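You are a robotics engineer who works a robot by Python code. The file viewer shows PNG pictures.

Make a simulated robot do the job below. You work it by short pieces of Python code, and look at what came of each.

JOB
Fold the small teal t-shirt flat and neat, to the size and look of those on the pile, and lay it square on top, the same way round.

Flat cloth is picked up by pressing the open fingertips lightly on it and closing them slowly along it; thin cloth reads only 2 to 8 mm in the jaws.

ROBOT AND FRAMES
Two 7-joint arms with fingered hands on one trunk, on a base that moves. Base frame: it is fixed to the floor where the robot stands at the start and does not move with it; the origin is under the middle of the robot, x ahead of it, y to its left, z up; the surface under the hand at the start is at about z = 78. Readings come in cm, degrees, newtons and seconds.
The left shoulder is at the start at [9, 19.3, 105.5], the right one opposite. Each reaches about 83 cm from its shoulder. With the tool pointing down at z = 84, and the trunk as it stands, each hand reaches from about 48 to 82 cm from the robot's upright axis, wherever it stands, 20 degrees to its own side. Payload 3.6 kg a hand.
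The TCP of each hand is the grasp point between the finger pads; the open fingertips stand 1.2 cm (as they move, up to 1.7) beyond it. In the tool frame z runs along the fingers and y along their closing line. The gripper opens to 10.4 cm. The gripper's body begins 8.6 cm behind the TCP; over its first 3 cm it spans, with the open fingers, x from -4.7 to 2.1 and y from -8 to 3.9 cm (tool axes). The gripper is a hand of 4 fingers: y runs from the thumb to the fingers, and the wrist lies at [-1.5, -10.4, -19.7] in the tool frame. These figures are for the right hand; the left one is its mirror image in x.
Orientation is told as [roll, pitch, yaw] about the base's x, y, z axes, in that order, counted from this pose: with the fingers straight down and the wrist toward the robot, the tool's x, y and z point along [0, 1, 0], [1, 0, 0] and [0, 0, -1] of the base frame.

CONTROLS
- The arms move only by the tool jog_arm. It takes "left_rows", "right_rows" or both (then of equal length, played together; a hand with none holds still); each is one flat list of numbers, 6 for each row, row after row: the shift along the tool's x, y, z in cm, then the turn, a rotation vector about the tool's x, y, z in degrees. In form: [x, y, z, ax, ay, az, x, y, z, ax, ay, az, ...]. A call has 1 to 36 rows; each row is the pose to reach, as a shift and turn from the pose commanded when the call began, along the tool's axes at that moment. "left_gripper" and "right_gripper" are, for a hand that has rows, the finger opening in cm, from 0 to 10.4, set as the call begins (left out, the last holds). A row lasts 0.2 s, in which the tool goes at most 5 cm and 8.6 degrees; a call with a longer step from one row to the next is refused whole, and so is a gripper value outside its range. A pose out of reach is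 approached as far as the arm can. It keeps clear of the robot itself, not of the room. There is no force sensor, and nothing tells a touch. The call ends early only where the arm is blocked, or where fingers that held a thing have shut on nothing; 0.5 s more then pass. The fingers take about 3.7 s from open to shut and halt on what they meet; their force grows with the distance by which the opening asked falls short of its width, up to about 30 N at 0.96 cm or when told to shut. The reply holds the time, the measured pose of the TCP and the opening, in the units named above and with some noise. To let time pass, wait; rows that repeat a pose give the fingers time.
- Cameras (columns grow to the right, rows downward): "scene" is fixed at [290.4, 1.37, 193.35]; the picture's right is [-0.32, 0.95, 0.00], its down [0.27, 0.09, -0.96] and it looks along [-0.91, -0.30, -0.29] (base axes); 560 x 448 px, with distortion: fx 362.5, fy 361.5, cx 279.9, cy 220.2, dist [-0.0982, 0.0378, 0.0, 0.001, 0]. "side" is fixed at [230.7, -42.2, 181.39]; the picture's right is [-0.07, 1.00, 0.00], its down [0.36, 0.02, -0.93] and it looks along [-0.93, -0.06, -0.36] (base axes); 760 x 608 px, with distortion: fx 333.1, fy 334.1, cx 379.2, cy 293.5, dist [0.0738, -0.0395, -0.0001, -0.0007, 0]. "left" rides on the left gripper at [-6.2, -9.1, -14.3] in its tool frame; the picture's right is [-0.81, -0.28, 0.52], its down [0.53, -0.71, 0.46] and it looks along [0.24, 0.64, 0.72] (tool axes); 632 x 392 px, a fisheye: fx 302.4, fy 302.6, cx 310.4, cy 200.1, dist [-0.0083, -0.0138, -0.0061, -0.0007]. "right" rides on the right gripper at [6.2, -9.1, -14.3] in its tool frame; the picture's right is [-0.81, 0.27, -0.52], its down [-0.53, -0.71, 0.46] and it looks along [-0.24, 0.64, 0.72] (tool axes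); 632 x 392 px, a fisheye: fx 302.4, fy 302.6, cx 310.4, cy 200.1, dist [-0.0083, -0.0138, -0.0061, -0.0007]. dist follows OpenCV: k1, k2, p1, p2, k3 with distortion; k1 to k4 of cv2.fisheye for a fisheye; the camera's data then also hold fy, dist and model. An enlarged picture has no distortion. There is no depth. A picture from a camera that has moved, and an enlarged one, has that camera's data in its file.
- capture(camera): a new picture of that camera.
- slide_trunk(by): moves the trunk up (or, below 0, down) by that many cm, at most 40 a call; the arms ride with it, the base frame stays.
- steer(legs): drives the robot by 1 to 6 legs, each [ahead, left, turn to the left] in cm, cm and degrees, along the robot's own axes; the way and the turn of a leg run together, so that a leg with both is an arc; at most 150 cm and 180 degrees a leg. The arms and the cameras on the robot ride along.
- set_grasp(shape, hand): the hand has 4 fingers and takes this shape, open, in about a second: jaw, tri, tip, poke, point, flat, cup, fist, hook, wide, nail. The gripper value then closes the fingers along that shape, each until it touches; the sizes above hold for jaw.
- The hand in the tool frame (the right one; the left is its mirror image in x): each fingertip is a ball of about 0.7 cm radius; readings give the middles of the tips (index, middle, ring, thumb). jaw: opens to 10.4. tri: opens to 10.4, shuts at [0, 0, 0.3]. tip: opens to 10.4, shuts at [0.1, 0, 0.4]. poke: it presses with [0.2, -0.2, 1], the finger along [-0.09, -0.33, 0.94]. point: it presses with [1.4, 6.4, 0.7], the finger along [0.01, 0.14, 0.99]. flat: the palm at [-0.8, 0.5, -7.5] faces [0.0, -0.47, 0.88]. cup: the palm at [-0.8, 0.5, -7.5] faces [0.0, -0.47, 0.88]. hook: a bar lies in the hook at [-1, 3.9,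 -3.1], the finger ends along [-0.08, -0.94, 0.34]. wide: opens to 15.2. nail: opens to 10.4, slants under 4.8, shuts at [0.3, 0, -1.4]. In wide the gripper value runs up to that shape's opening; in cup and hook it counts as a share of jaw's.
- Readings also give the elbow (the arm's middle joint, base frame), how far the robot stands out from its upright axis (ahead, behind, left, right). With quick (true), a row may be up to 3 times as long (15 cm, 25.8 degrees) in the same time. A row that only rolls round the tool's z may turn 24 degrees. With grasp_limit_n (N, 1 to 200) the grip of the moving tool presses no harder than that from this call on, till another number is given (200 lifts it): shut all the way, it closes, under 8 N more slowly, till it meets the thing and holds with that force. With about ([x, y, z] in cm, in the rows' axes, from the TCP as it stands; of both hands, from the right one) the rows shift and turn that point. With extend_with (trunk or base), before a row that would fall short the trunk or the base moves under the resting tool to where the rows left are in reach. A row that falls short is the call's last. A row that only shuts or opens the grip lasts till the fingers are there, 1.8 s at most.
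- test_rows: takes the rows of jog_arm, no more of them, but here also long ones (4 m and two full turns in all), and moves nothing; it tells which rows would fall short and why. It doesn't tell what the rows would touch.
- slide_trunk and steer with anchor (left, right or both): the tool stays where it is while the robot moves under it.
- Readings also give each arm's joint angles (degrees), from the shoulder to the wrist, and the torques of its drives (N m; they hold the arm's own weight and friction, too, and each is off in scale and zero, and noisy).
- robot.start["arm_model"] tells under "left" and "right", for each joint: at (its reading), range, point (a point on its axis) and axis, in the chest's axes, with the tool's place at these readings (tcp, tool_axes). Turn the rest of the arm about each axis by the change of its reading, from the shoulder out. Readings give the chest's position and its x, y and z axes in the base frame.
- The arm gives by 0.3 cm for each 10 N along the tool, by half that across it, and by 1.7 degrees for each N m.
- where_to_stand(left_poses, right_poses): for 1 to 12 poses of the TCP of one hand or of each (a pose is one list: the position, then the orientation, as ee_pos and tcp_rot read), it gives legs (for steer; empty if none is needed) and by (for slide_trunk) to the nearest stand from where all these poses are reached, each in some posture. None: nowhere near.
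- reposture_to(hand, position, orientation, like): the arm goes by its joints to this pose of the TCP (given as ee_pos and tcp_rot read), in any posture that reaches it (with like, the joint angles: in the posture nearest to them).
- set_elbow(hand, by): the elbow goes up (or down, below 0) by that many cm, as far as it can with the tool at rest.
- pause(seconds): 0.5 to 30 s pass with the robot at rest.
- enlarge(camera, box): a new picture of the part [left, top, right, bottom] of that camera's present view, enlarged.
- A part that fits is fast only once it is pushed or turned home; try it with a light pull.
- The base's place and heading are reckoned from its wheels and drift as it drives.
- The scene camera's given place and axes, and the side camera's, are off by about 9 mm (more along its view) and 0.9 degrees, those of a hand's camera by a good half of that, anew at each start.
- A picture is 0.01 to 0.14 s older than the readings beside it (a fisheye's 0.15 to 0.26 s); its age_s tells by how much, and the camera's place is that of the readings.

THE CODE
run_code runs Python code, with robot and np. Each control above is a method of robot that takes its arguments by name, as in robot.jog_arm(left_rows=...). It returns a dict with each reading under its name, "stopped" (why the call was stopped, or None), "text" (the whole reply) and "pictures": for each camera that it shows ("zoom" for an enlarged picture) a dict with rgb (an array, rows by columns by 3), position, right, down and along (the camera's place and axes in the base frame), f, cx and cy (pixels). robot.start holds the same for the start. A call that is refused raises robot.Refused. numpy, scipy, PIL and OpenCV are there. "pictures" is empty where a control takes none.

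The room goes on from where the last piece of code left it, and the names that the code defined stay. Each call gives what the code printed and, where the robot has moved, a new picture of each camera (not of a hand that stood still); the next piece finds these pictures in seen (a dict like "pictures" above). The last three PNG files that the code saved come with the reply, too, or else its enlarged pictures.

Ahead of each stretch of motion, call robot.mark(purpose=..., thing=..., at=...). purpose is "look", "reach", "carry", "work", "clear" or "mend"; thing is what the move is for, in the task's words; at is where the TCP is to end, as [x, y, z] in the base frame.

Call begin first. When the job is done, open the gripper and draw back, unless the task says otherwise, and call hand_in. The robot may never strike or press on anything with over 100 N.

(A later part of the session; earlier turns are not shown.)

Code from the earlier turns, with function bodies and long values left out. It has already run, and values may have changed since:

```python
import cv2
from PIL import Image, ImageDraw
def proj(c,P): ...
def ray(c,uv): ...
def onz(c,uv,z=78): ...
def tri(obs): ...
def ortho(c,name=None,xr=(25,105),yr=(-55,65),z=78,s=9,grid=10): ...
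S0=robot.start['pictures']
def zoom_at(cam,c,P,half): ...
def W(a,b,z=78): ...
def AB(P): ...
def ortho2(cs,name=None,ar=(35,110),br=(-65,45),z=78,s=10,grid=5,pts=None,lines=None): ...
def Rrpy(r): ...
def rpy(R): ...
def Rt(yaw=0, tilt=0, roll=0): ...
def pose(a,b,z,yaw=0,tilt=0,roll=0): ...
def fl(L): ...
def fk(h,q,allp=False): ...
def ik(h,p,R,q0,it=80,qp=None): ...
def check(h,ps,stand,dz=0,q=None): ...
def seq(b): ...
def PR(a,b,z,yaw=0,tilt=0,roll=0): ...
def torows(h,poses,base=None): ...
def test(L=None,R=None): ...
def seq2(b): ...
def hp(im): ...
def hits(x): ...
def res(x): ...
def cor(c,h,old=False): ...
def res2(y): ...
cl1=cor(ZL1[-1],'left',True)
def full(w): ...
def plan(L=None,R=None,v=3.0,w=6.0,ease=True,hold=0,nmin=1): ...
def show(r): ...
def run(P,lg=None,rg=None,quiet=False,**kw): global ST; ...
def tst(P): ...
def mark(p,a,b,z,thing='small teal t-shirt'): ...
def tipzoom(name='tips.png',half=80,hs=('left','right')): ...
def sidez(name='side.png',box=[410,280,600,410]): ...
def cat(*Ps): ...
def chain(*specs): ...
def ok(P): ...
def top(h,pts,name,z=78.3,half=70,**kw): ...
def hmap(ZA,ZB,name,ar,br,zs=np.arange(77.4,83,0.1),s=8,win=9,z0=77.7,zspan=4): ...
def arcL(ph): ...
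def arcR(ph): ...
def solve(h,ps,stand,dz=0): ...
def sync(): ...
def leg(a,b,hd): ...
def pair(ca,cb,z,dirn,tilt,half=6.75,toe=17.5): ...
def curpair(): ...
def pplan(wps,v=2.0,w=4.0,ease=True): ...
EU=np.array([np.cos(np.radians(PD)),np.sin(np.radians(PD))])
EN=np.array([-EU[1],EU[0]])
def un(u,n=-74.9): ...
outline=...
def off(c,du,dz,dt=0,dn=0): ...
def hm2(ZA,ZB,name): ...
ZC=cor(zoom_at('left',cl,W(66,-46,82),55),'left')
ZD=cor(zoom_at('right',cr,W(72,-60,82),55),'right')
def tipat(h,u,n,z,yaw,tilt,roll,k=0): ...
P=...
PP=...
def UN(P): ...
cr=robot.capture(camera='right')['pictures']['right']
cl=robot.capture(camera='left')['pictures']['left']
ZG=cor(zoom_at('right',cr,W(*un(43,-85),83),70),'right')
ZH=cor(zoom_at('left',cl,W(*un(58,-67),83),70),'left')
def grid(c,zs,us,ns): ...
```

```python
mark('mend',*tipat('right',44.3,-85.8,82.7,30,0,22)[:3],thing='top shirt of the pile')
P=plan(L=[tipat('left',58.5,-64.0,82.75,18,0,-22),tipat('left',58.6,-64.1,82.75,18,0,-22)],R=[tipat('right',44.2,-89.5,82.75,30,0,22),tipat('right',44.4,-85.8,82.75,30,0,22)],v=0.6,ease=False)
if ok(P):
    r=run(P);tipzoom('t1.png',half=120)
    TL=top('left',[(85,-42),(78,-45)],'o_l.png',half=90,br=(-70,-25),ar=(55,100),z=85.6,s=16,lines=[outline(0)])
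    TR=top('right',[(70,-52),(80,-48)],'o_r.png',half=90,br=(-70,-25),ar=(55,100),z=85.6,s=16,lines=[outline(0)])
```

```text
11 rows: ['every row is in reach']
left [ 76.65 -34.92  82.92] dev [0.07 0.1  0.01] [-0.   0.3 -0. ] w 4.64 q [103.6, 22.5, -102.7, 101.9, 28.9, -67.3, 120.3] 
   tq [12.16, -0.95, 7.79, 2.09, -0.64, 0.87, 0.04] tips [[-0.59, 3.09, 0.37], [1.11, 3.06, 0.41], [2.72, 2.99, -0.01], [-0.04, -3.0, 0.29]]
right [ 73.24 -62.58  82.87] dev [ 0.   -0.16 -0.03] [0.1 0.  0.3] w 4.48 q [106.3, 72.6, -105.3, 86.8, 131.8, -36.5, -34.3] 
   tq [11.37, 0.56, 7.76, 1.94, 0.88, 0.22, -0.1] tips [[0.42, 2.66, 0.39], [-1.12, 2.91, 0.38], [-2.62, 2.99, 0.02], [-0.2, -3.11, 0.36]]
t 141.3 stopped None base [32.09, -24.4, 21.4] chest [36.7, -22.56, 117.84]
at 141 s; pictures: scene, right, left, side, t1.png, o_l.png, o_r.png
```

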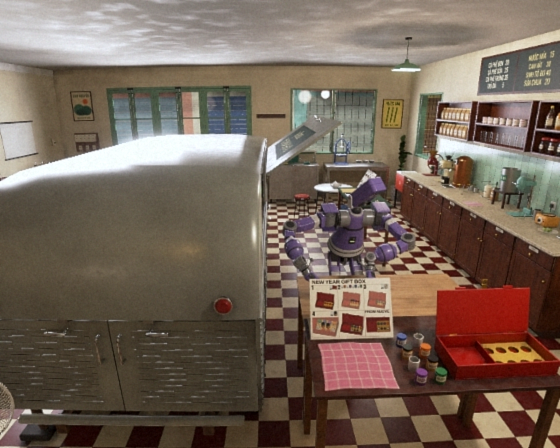

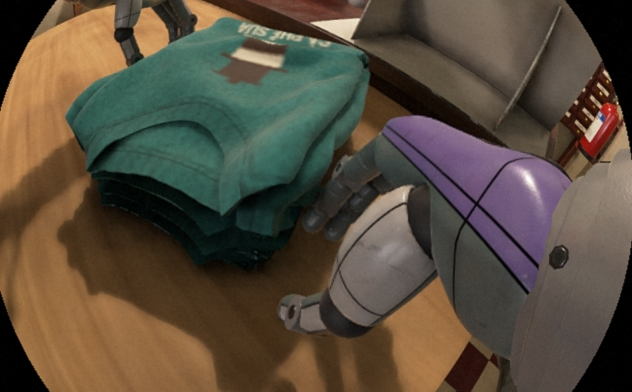

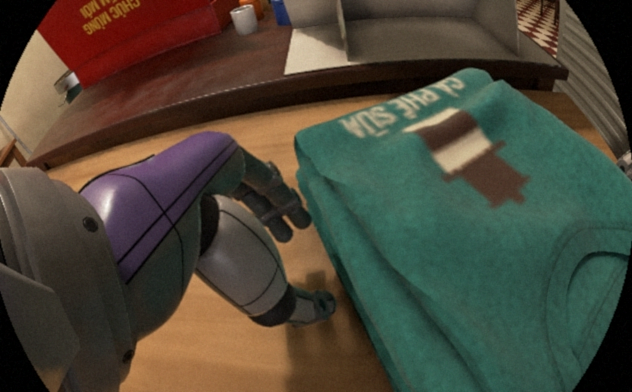

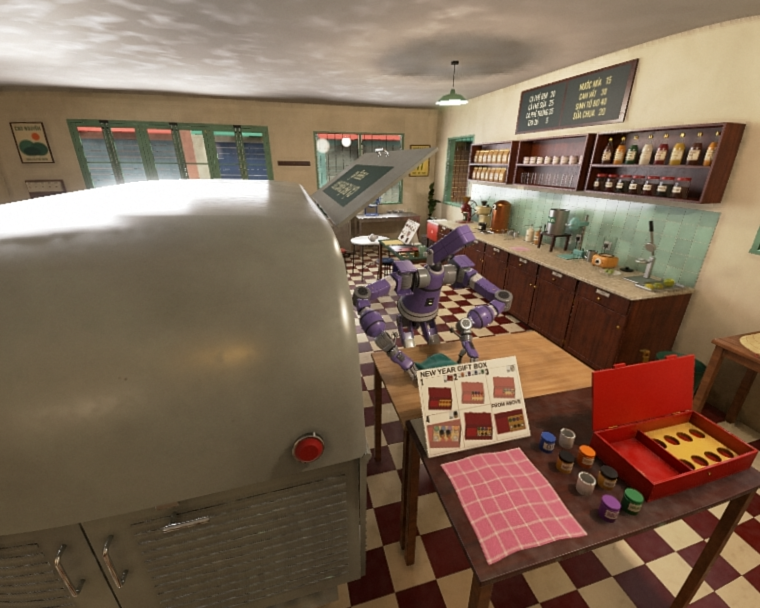

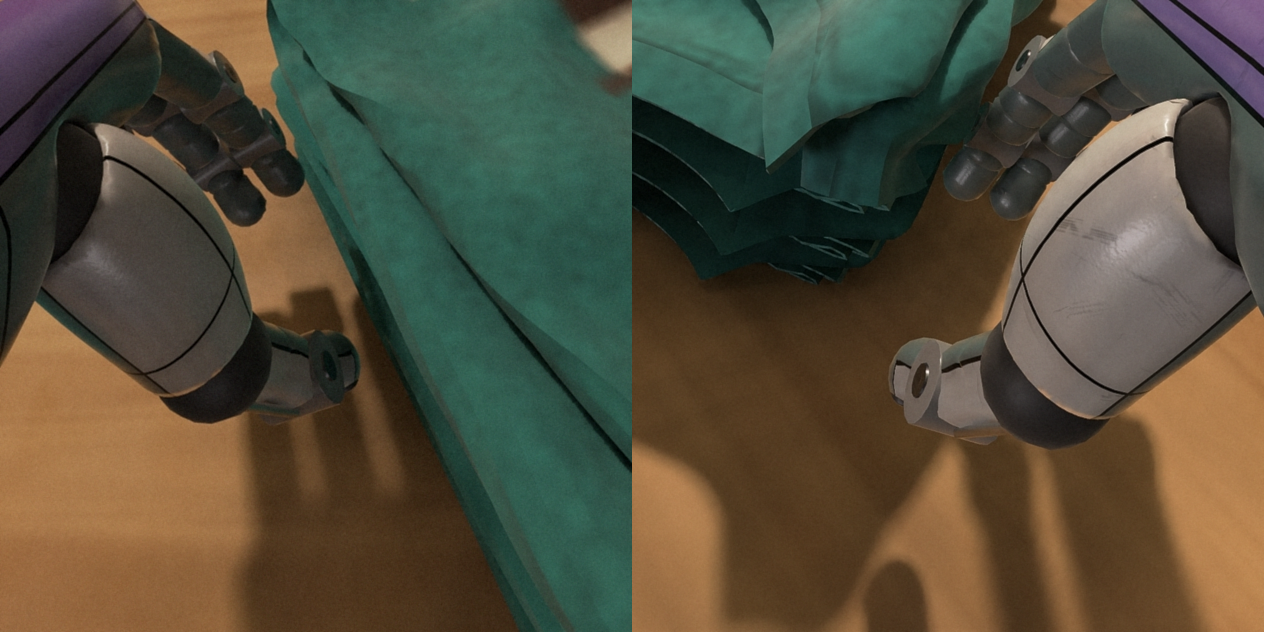

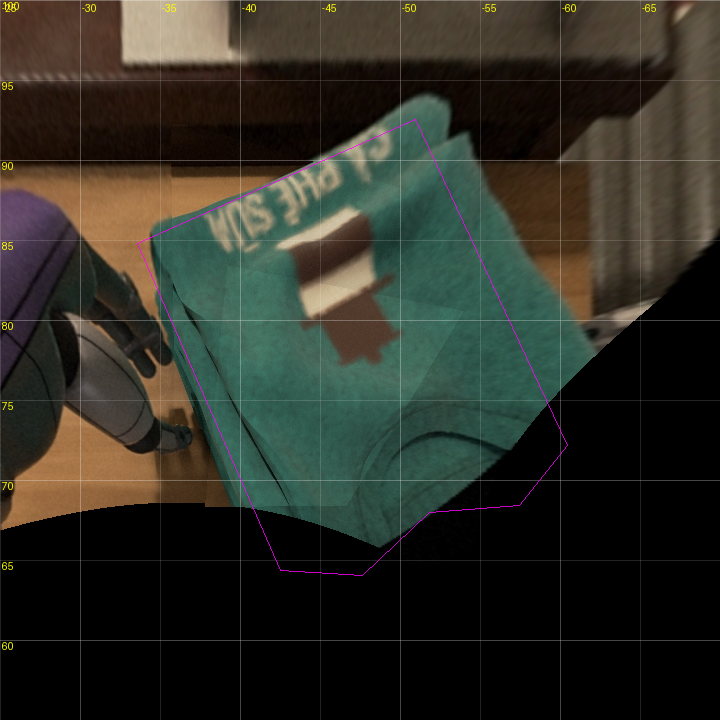

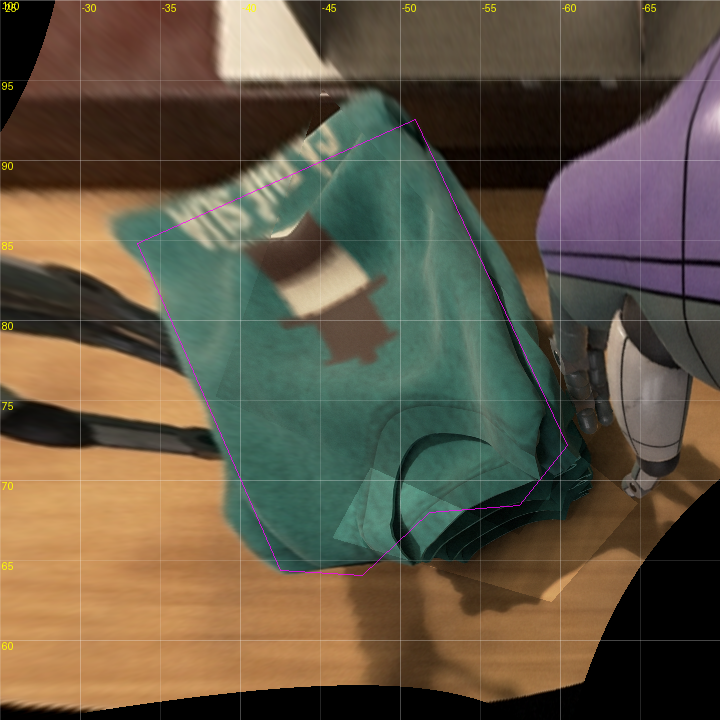

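```python
mark('clear',*tipat('right',44.4,-87.6,82.75,30,0,22)[:3],thing='top shirt of the pile')
before=robot.enlarge(camera='side',box=[405,340,465,390])['pictures']['zoom']['rgb']
P=plan(L=[tipat('left',58.6,-62.4,82.75,18,0,-22)],R=[tipat('right',44.4,-87.6,82.75,30,0,22)],v=0.25,ease=False)
r=run(P);tipzoom('t1.png',half=120)
after=robot.enlarge(camera='side',box=[405,340,465,390])['pictures']['zoom']['rgb'];Image.fromarray(np.hstack([before,after])).save('a.png')
```

```text
left [ 75.91 -33.39  82.89] dev [ 0.03  0.07 -0.02] [0.1 0.2 0.2] w 4.48 q [103.2, 25.6, -102.7, 105.0, 27.9, -67.2, 120.2] 
   tq [11.94, 0.84, 7.43, 1.77, -0.73, 0.17, 0.07] tips [[-0.52, 3.0, 0.43], [1.11, 3.06, 0.41], [2.72, 2.99, -0.01], [-0.04, -3.0, 0.29]]
right [ 73.95 -64.03  82.89] dev [-0.03  0.04 -0.01] [0.1 0.1 0. ] w 4.64 q [104.8, 71.8, -103.4, 82.5, 134.5, -39.4, -38.1] 
   tq [10.95, 2.69, 7.32, 0.1, 0.46, 0.13, -0.17] tips [[0.61, 3.04, 0.37], [-1.12, 2.91, 0.38], [-2.62, 2.99, 0.02], [-0.2, -3.11, 0.36]]
t 143.2 stopped None base [32.09, -24.39, 21.4] chest [36.69, -22.54, 117.84]
at 143 s; pictures: scene, right, left, side, t1.png, a.png
```

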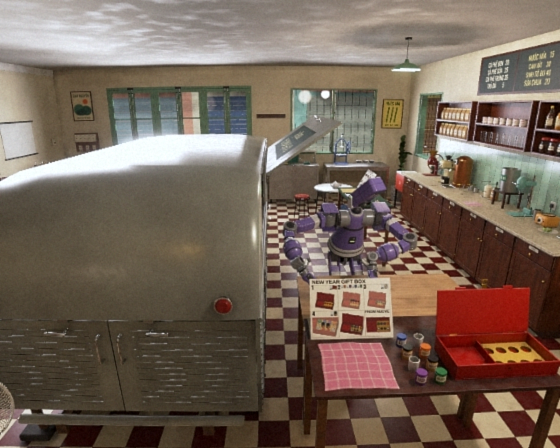

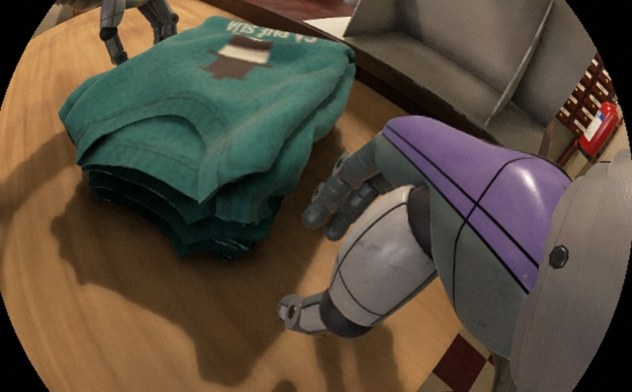

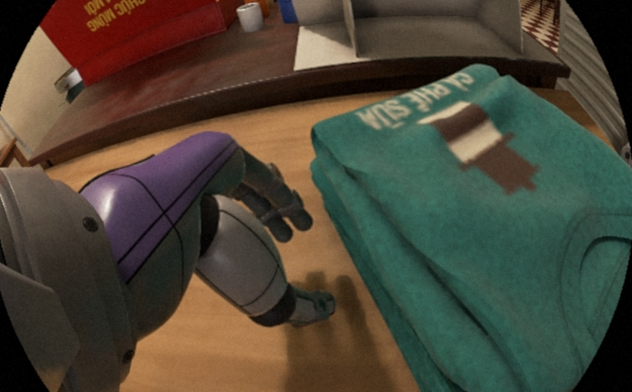

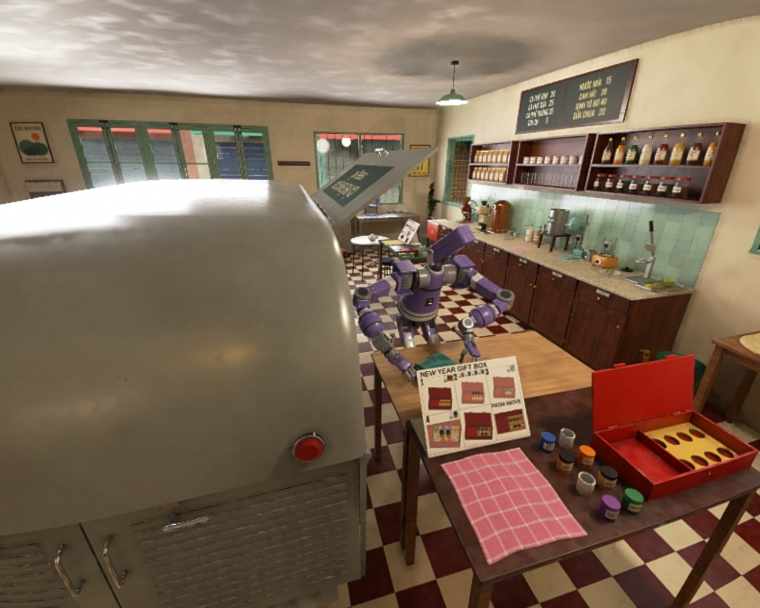

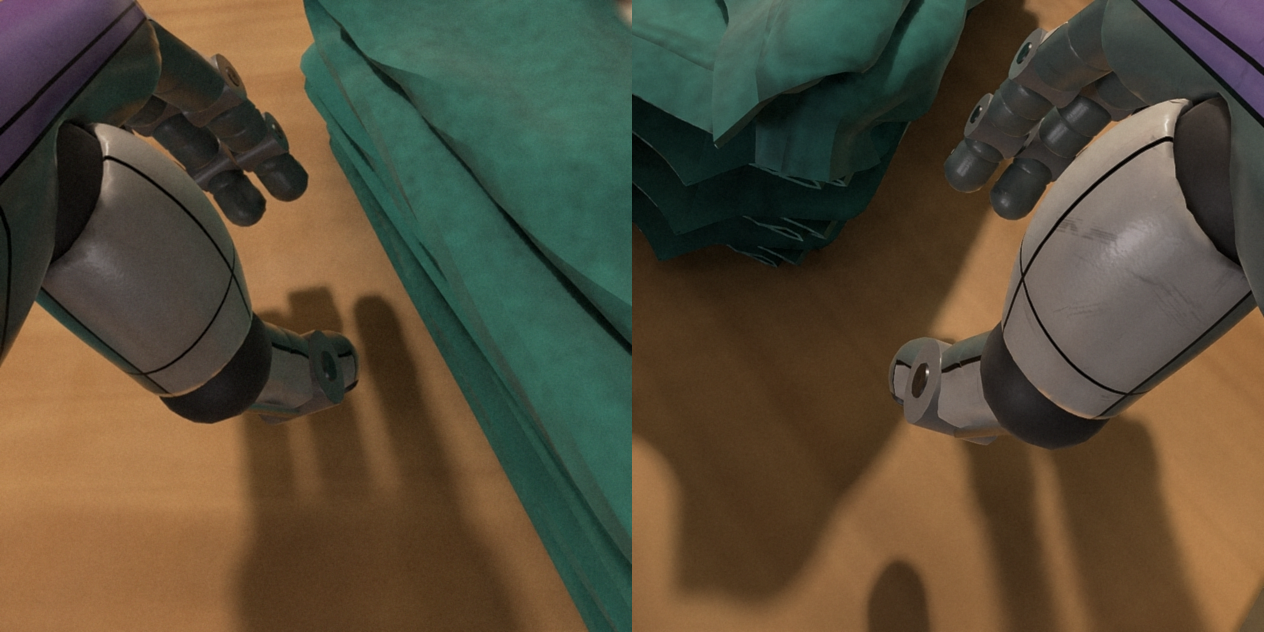

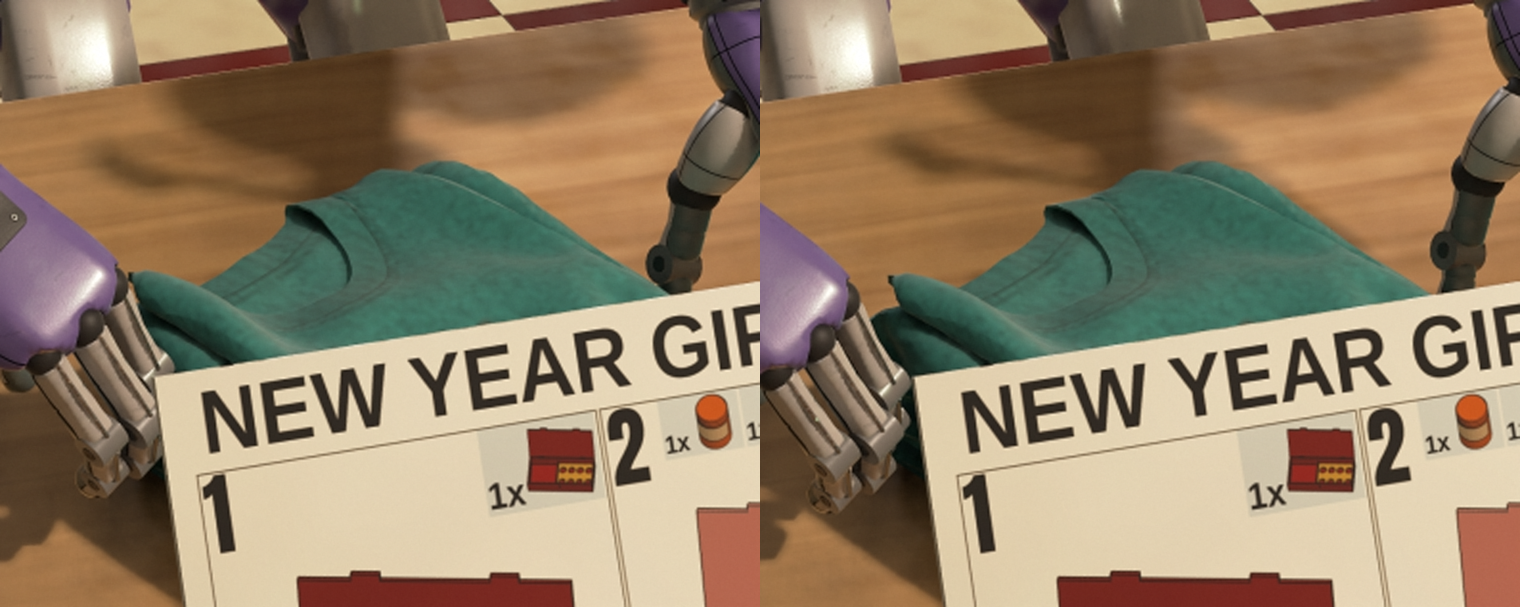

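```python
mark('clear',72,-29,103)
P=plan(L=[tipat('left',58.4,-59.5,84,17,0,-21),tipat('left',56,-57.5,92,10,-2,-14),(71,-29,103,-7,-5,0)],
       R=[tipat('right',44.6,-90.5,84,31,0,21),tipat('right',46,-92,93,38,-2,14),(80,-62,103,54,-5,0)],v=1.8,w=4)
if ok(P):
    r=run(P,lg=10.4,rg=10.4)
    a=robot.enlarge(camera='side',box=[405,340,465,390])['pictures']['zoom'];Image.fromarray(a['rgb']).save('a.png')
    TL=top('left',[(70,-45),(70,-56),(85,-48),(82,-38)],'o_l.png',half=60,br=(-70,-25),ar=(55,100),z=85.3,s=18,lines=[outline(0)])
    TR=top('right',[(70,-45),(70,-56),(85,-48),(82,-38)],'o_r.png',half=60,br=(-70,-25),ar=(55,100),z=85.3,s=18,lines=[outline(0)])
```

```text
16 rows: ['every row is in reach']
left [ 71.   -28.98 102.97] dev [-0.    0.02 -0.03] [ 0.1  0.1 -0.2] w 9.76 q [132.6, 31.5, -94.8, 115.2, 71.7, -79.1, 76.9] 
   tq [11.96, 0.25, 7.92, -1.73, -0.55, 0.19, 0.12] tips [[-0.58, 5.44, 0.4], [1.11, 5.78, 0.39], [2.79, 6.05, -0.03], [0.04, -5.88, 0.19]]
right [ 79.94 -61.96 102.97] dev [-0.06  0.04 -0.03] [-0.1 -0.2  0.1] w 9.76 q [131.3, 62.1, -98.0, 80.9, 113.3, -67.8, -35.3] 
   tq [13.37, -2.19, 7.97, -0.63, 0.41, 0.4, -0.19] tips [[0.58, 5.88, 0.34], [-1.04, 5.92, 0.44], [-2.65, 6.08, 0.16], [0.01, -5.9, 0.17]]
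t 146.8 stopped None base [32.09, -24.39, 21.4] chest [36.62, -22.58, 118.17]
at 149 s; pictures: scene, right, left, side, a.png, o_l.png, o_r.png
```

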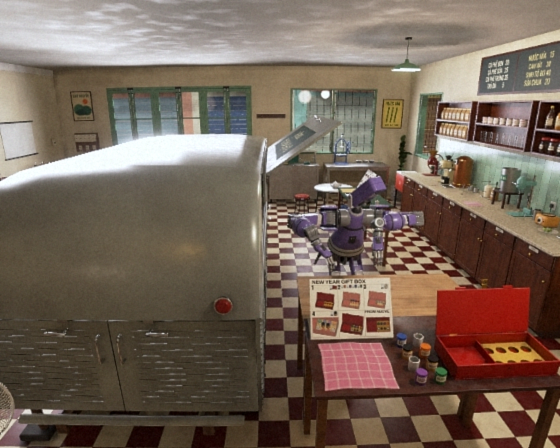

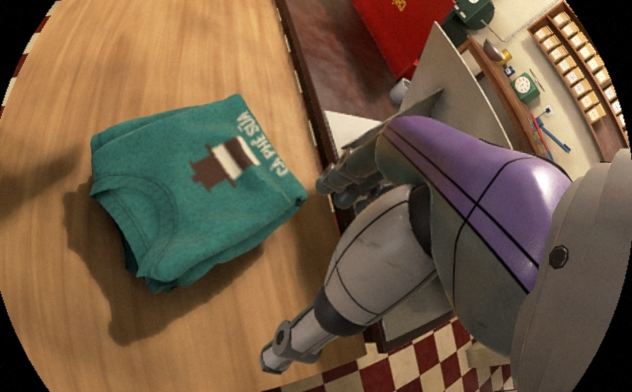

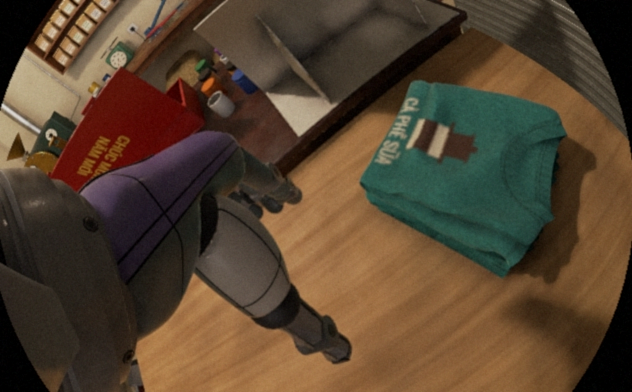

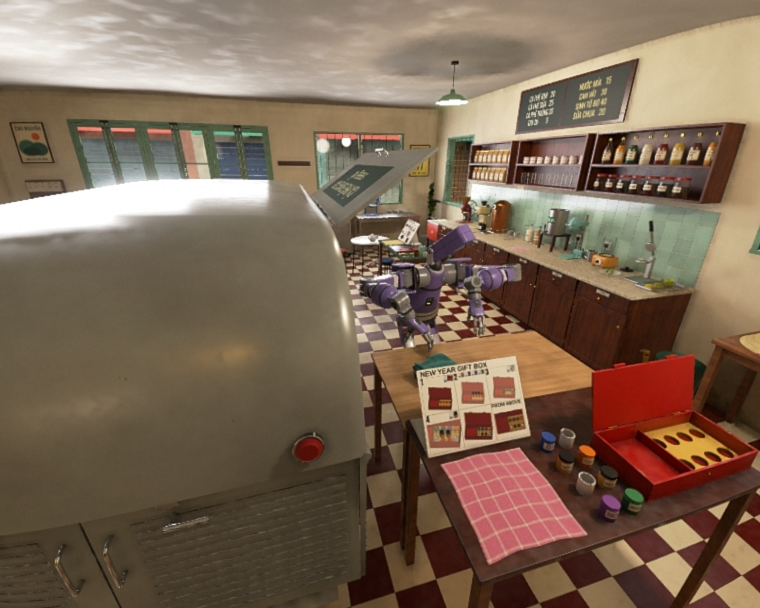

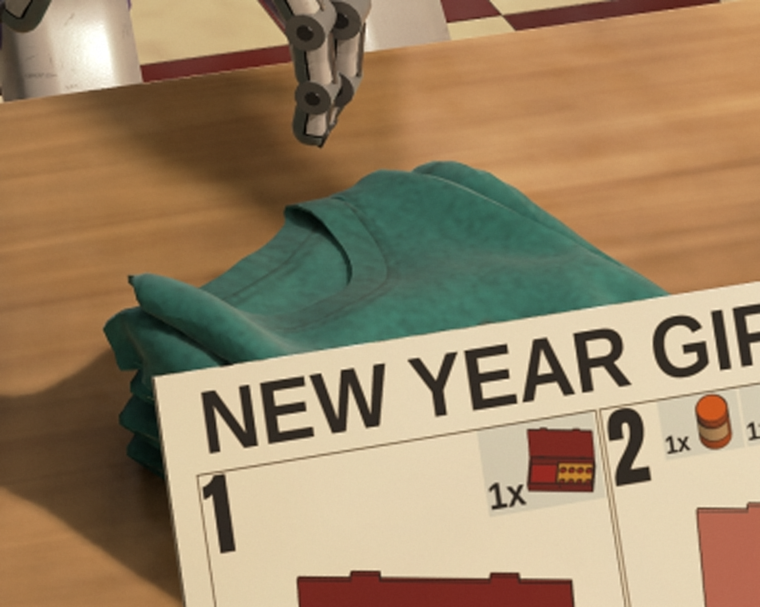

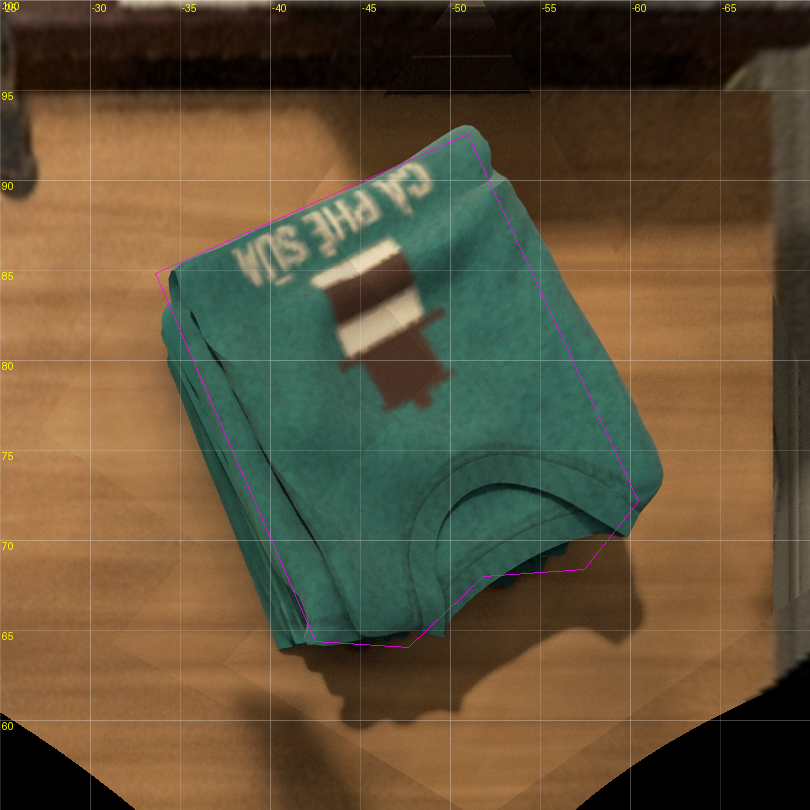

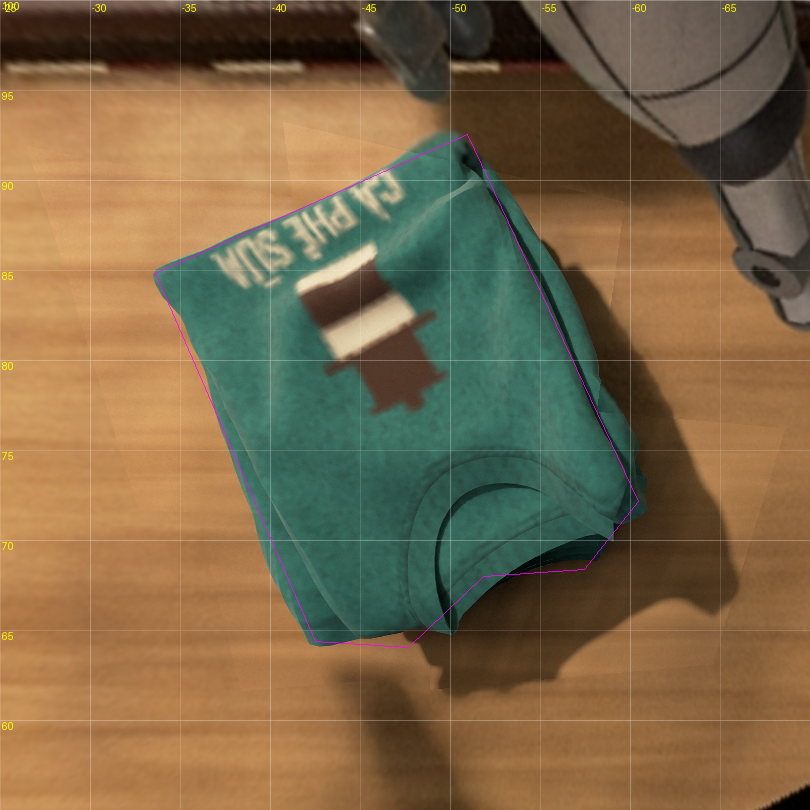

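```python
H,Q=hm2(TL,TR,'h.png')
cl=robot.capture(camera='left')['pictures']['left'];cr=robot.capture(camera='right')['pictures']['right']
ZA=cor(zoom_at('left',cl,W(76,-46,84),105),'left');ZB=cor(zoom_at('right',cr,W(76,-50,84),125),'right')
Image.fromarray(np.hstack([ZA['rgb'],ZB['rgb']])).save('b.png')
im=ortho2(TR,ar=(55,100),br=(-70,-25),z=85.3,s=18).astype(int)
m=((im[...,1]>im[...,0]*1.35)&(im[...,1]>45)).astype(np.uint8);k,lab,stt,_=cv2.connectedComponentsWithStats(m);m=lab==1+stt[1:,4].argmax()
ii,jj=np.nonzero(m);pts=np.stack([100-ii/18,-25-jj/18],1);u=pts@EU;n=pts@EN
print('length %.1f (u %.1f..%.1f; pile 39.1..63.8)  width %.1f (n %.1f..%.1f; pile -84.5..-65)'%(np.ptp(u),u.min(),u.max(),np.ptp(n),n.min(),n.max()))
s1=robot.capture(camera='side')['pictures']['side']['rgb']
Image.fromarray(np.hstack([S0['side']['rgb'][300:608,360:760],s1[300:608,360:760]])).resize((1600,616),Image.BICUBIC).save('c.png')
```

```text
n:   -63   -65   -67   -69   -71   -73   -75   -77   -79   -81   -83   -85   -87
u=64     .     .  86.3  89.4  81.0  86.2     .  85.3  83.2     .  87.4  81.2     .
u=62     .  85.8  87.2  86.4  86.3  86.4  86.6  86.8  86.9  87.0     .     .  86.7
u=60     .     .     .  86.0  86.0  86.2  86.2  86.4  86.6  87.1  87.0     .     .
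u=58  83.4  83.5     .  86.0     .  86.6  86.5  86.8  87.4  87.6  87.1     .     .
u=56  83.6  83.7     .  86.1     .  86.0  86.0  85.9  86.0  86.8  87.1     .  89.9
u=54  83.7  83.7  86.6  86.7  89.5  85.9  85.8  85.7  85.9  86.5     .  86.2  83.7
u=52  83.7  83.8  86.4  87.0  86.7  86.0  85.8  85.7  85.8  86.3     .  86.4  83.7
u=50  83.8  83.9  86.6  86.5  86.6  86.4  86.0  85.8  85.8  86.6     .  86.8  83.7
u=48  83.9  83.6  86.6  86.2  86.2  86.3  86.3  86.2  86.0  86.3  89.5  87.1     .
u=46  84.0  83.7     .     .  85.8  85.5  85.4  85.7  85.6  85.8     .  87.3     .
u=44     .  84.0  86.6  82.2  85.5  85.2  85.2  84.9  85.1  86.4     .  87.1  83.6
u=42  83.3  82.0  86.0  86.3  85.7  85.4  85.0  85.0  85.0  83.0     .     .     .
u=40     .     .  89.9  83.4     .     .  84.8  85.0  84.2  84.6     .     .     .
length 25.4 (u 38.9..64.3; pile 39.1..63.8)  width 21.6 (n -85.9..-64.3; pile -84.5..-65)
at 152 s; pictures: h.png, b.png, c.png
```

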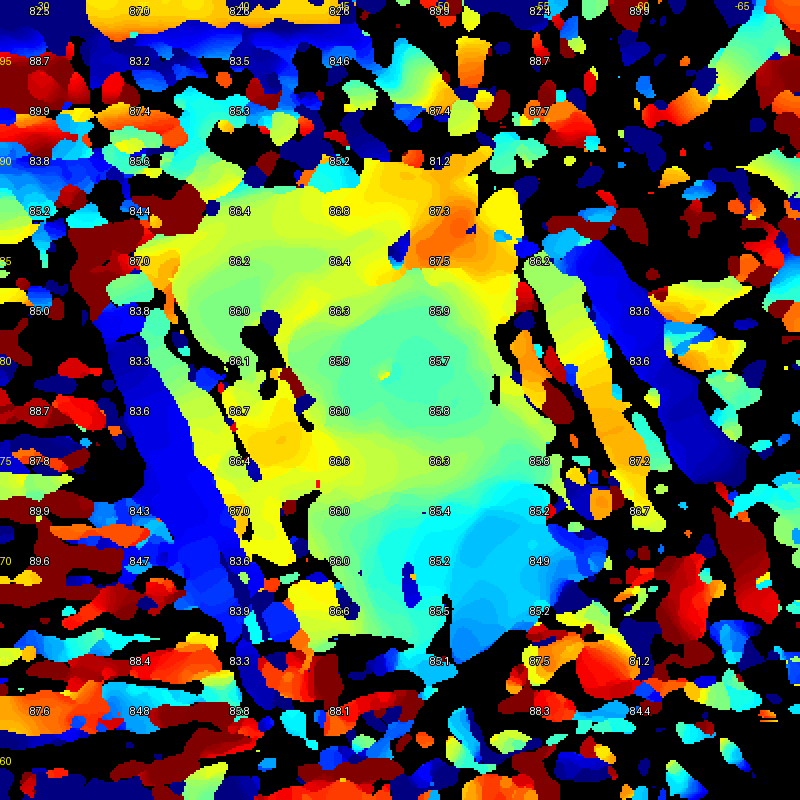

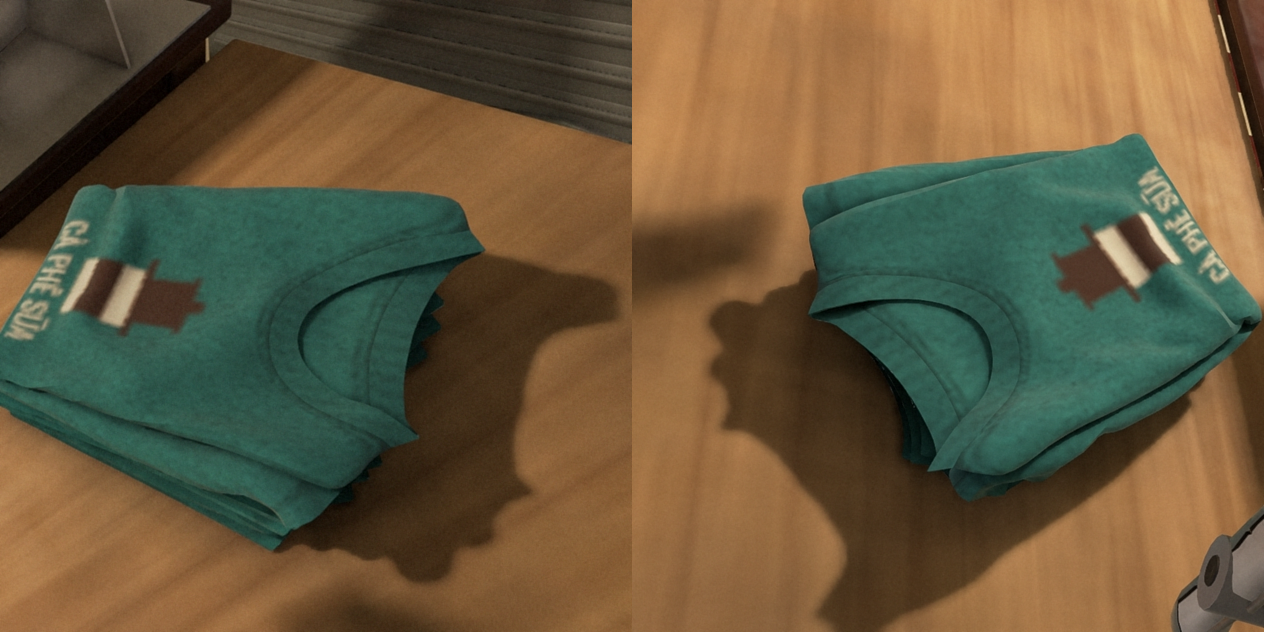

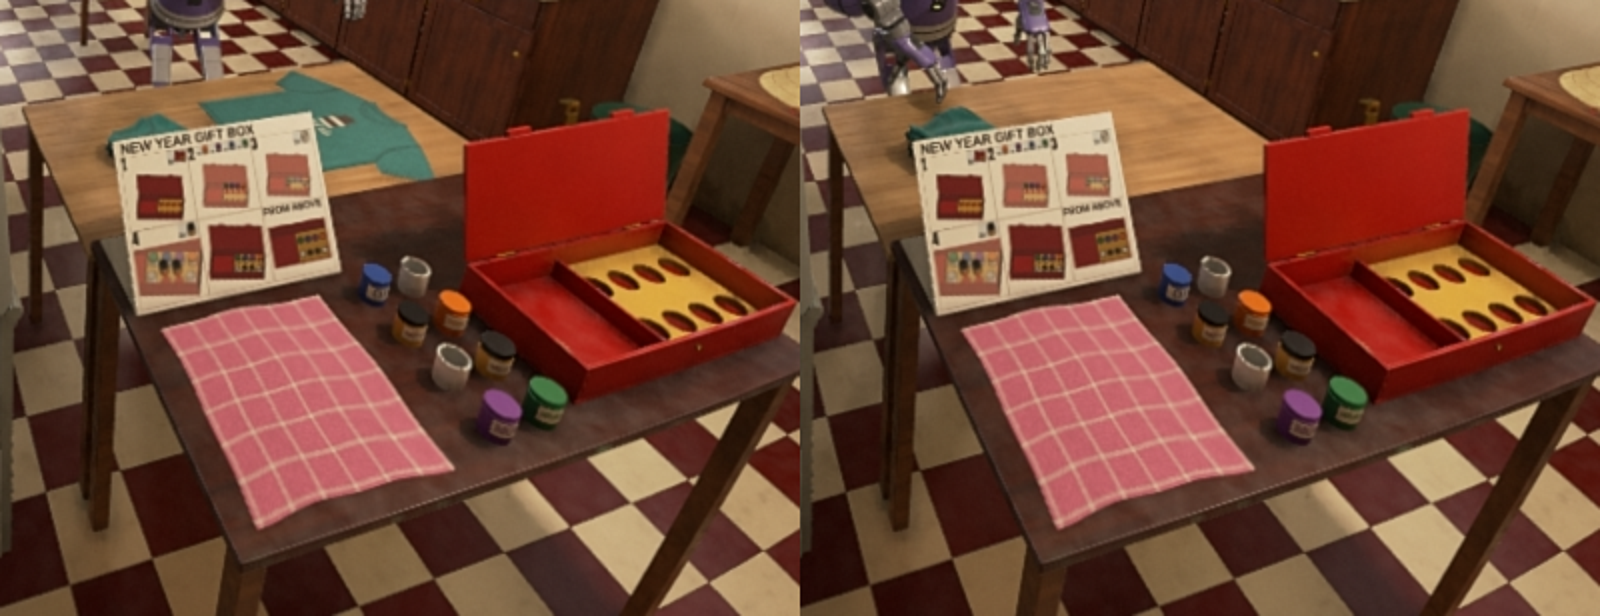

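Request:
hand_in()

```text
Handed in.
```

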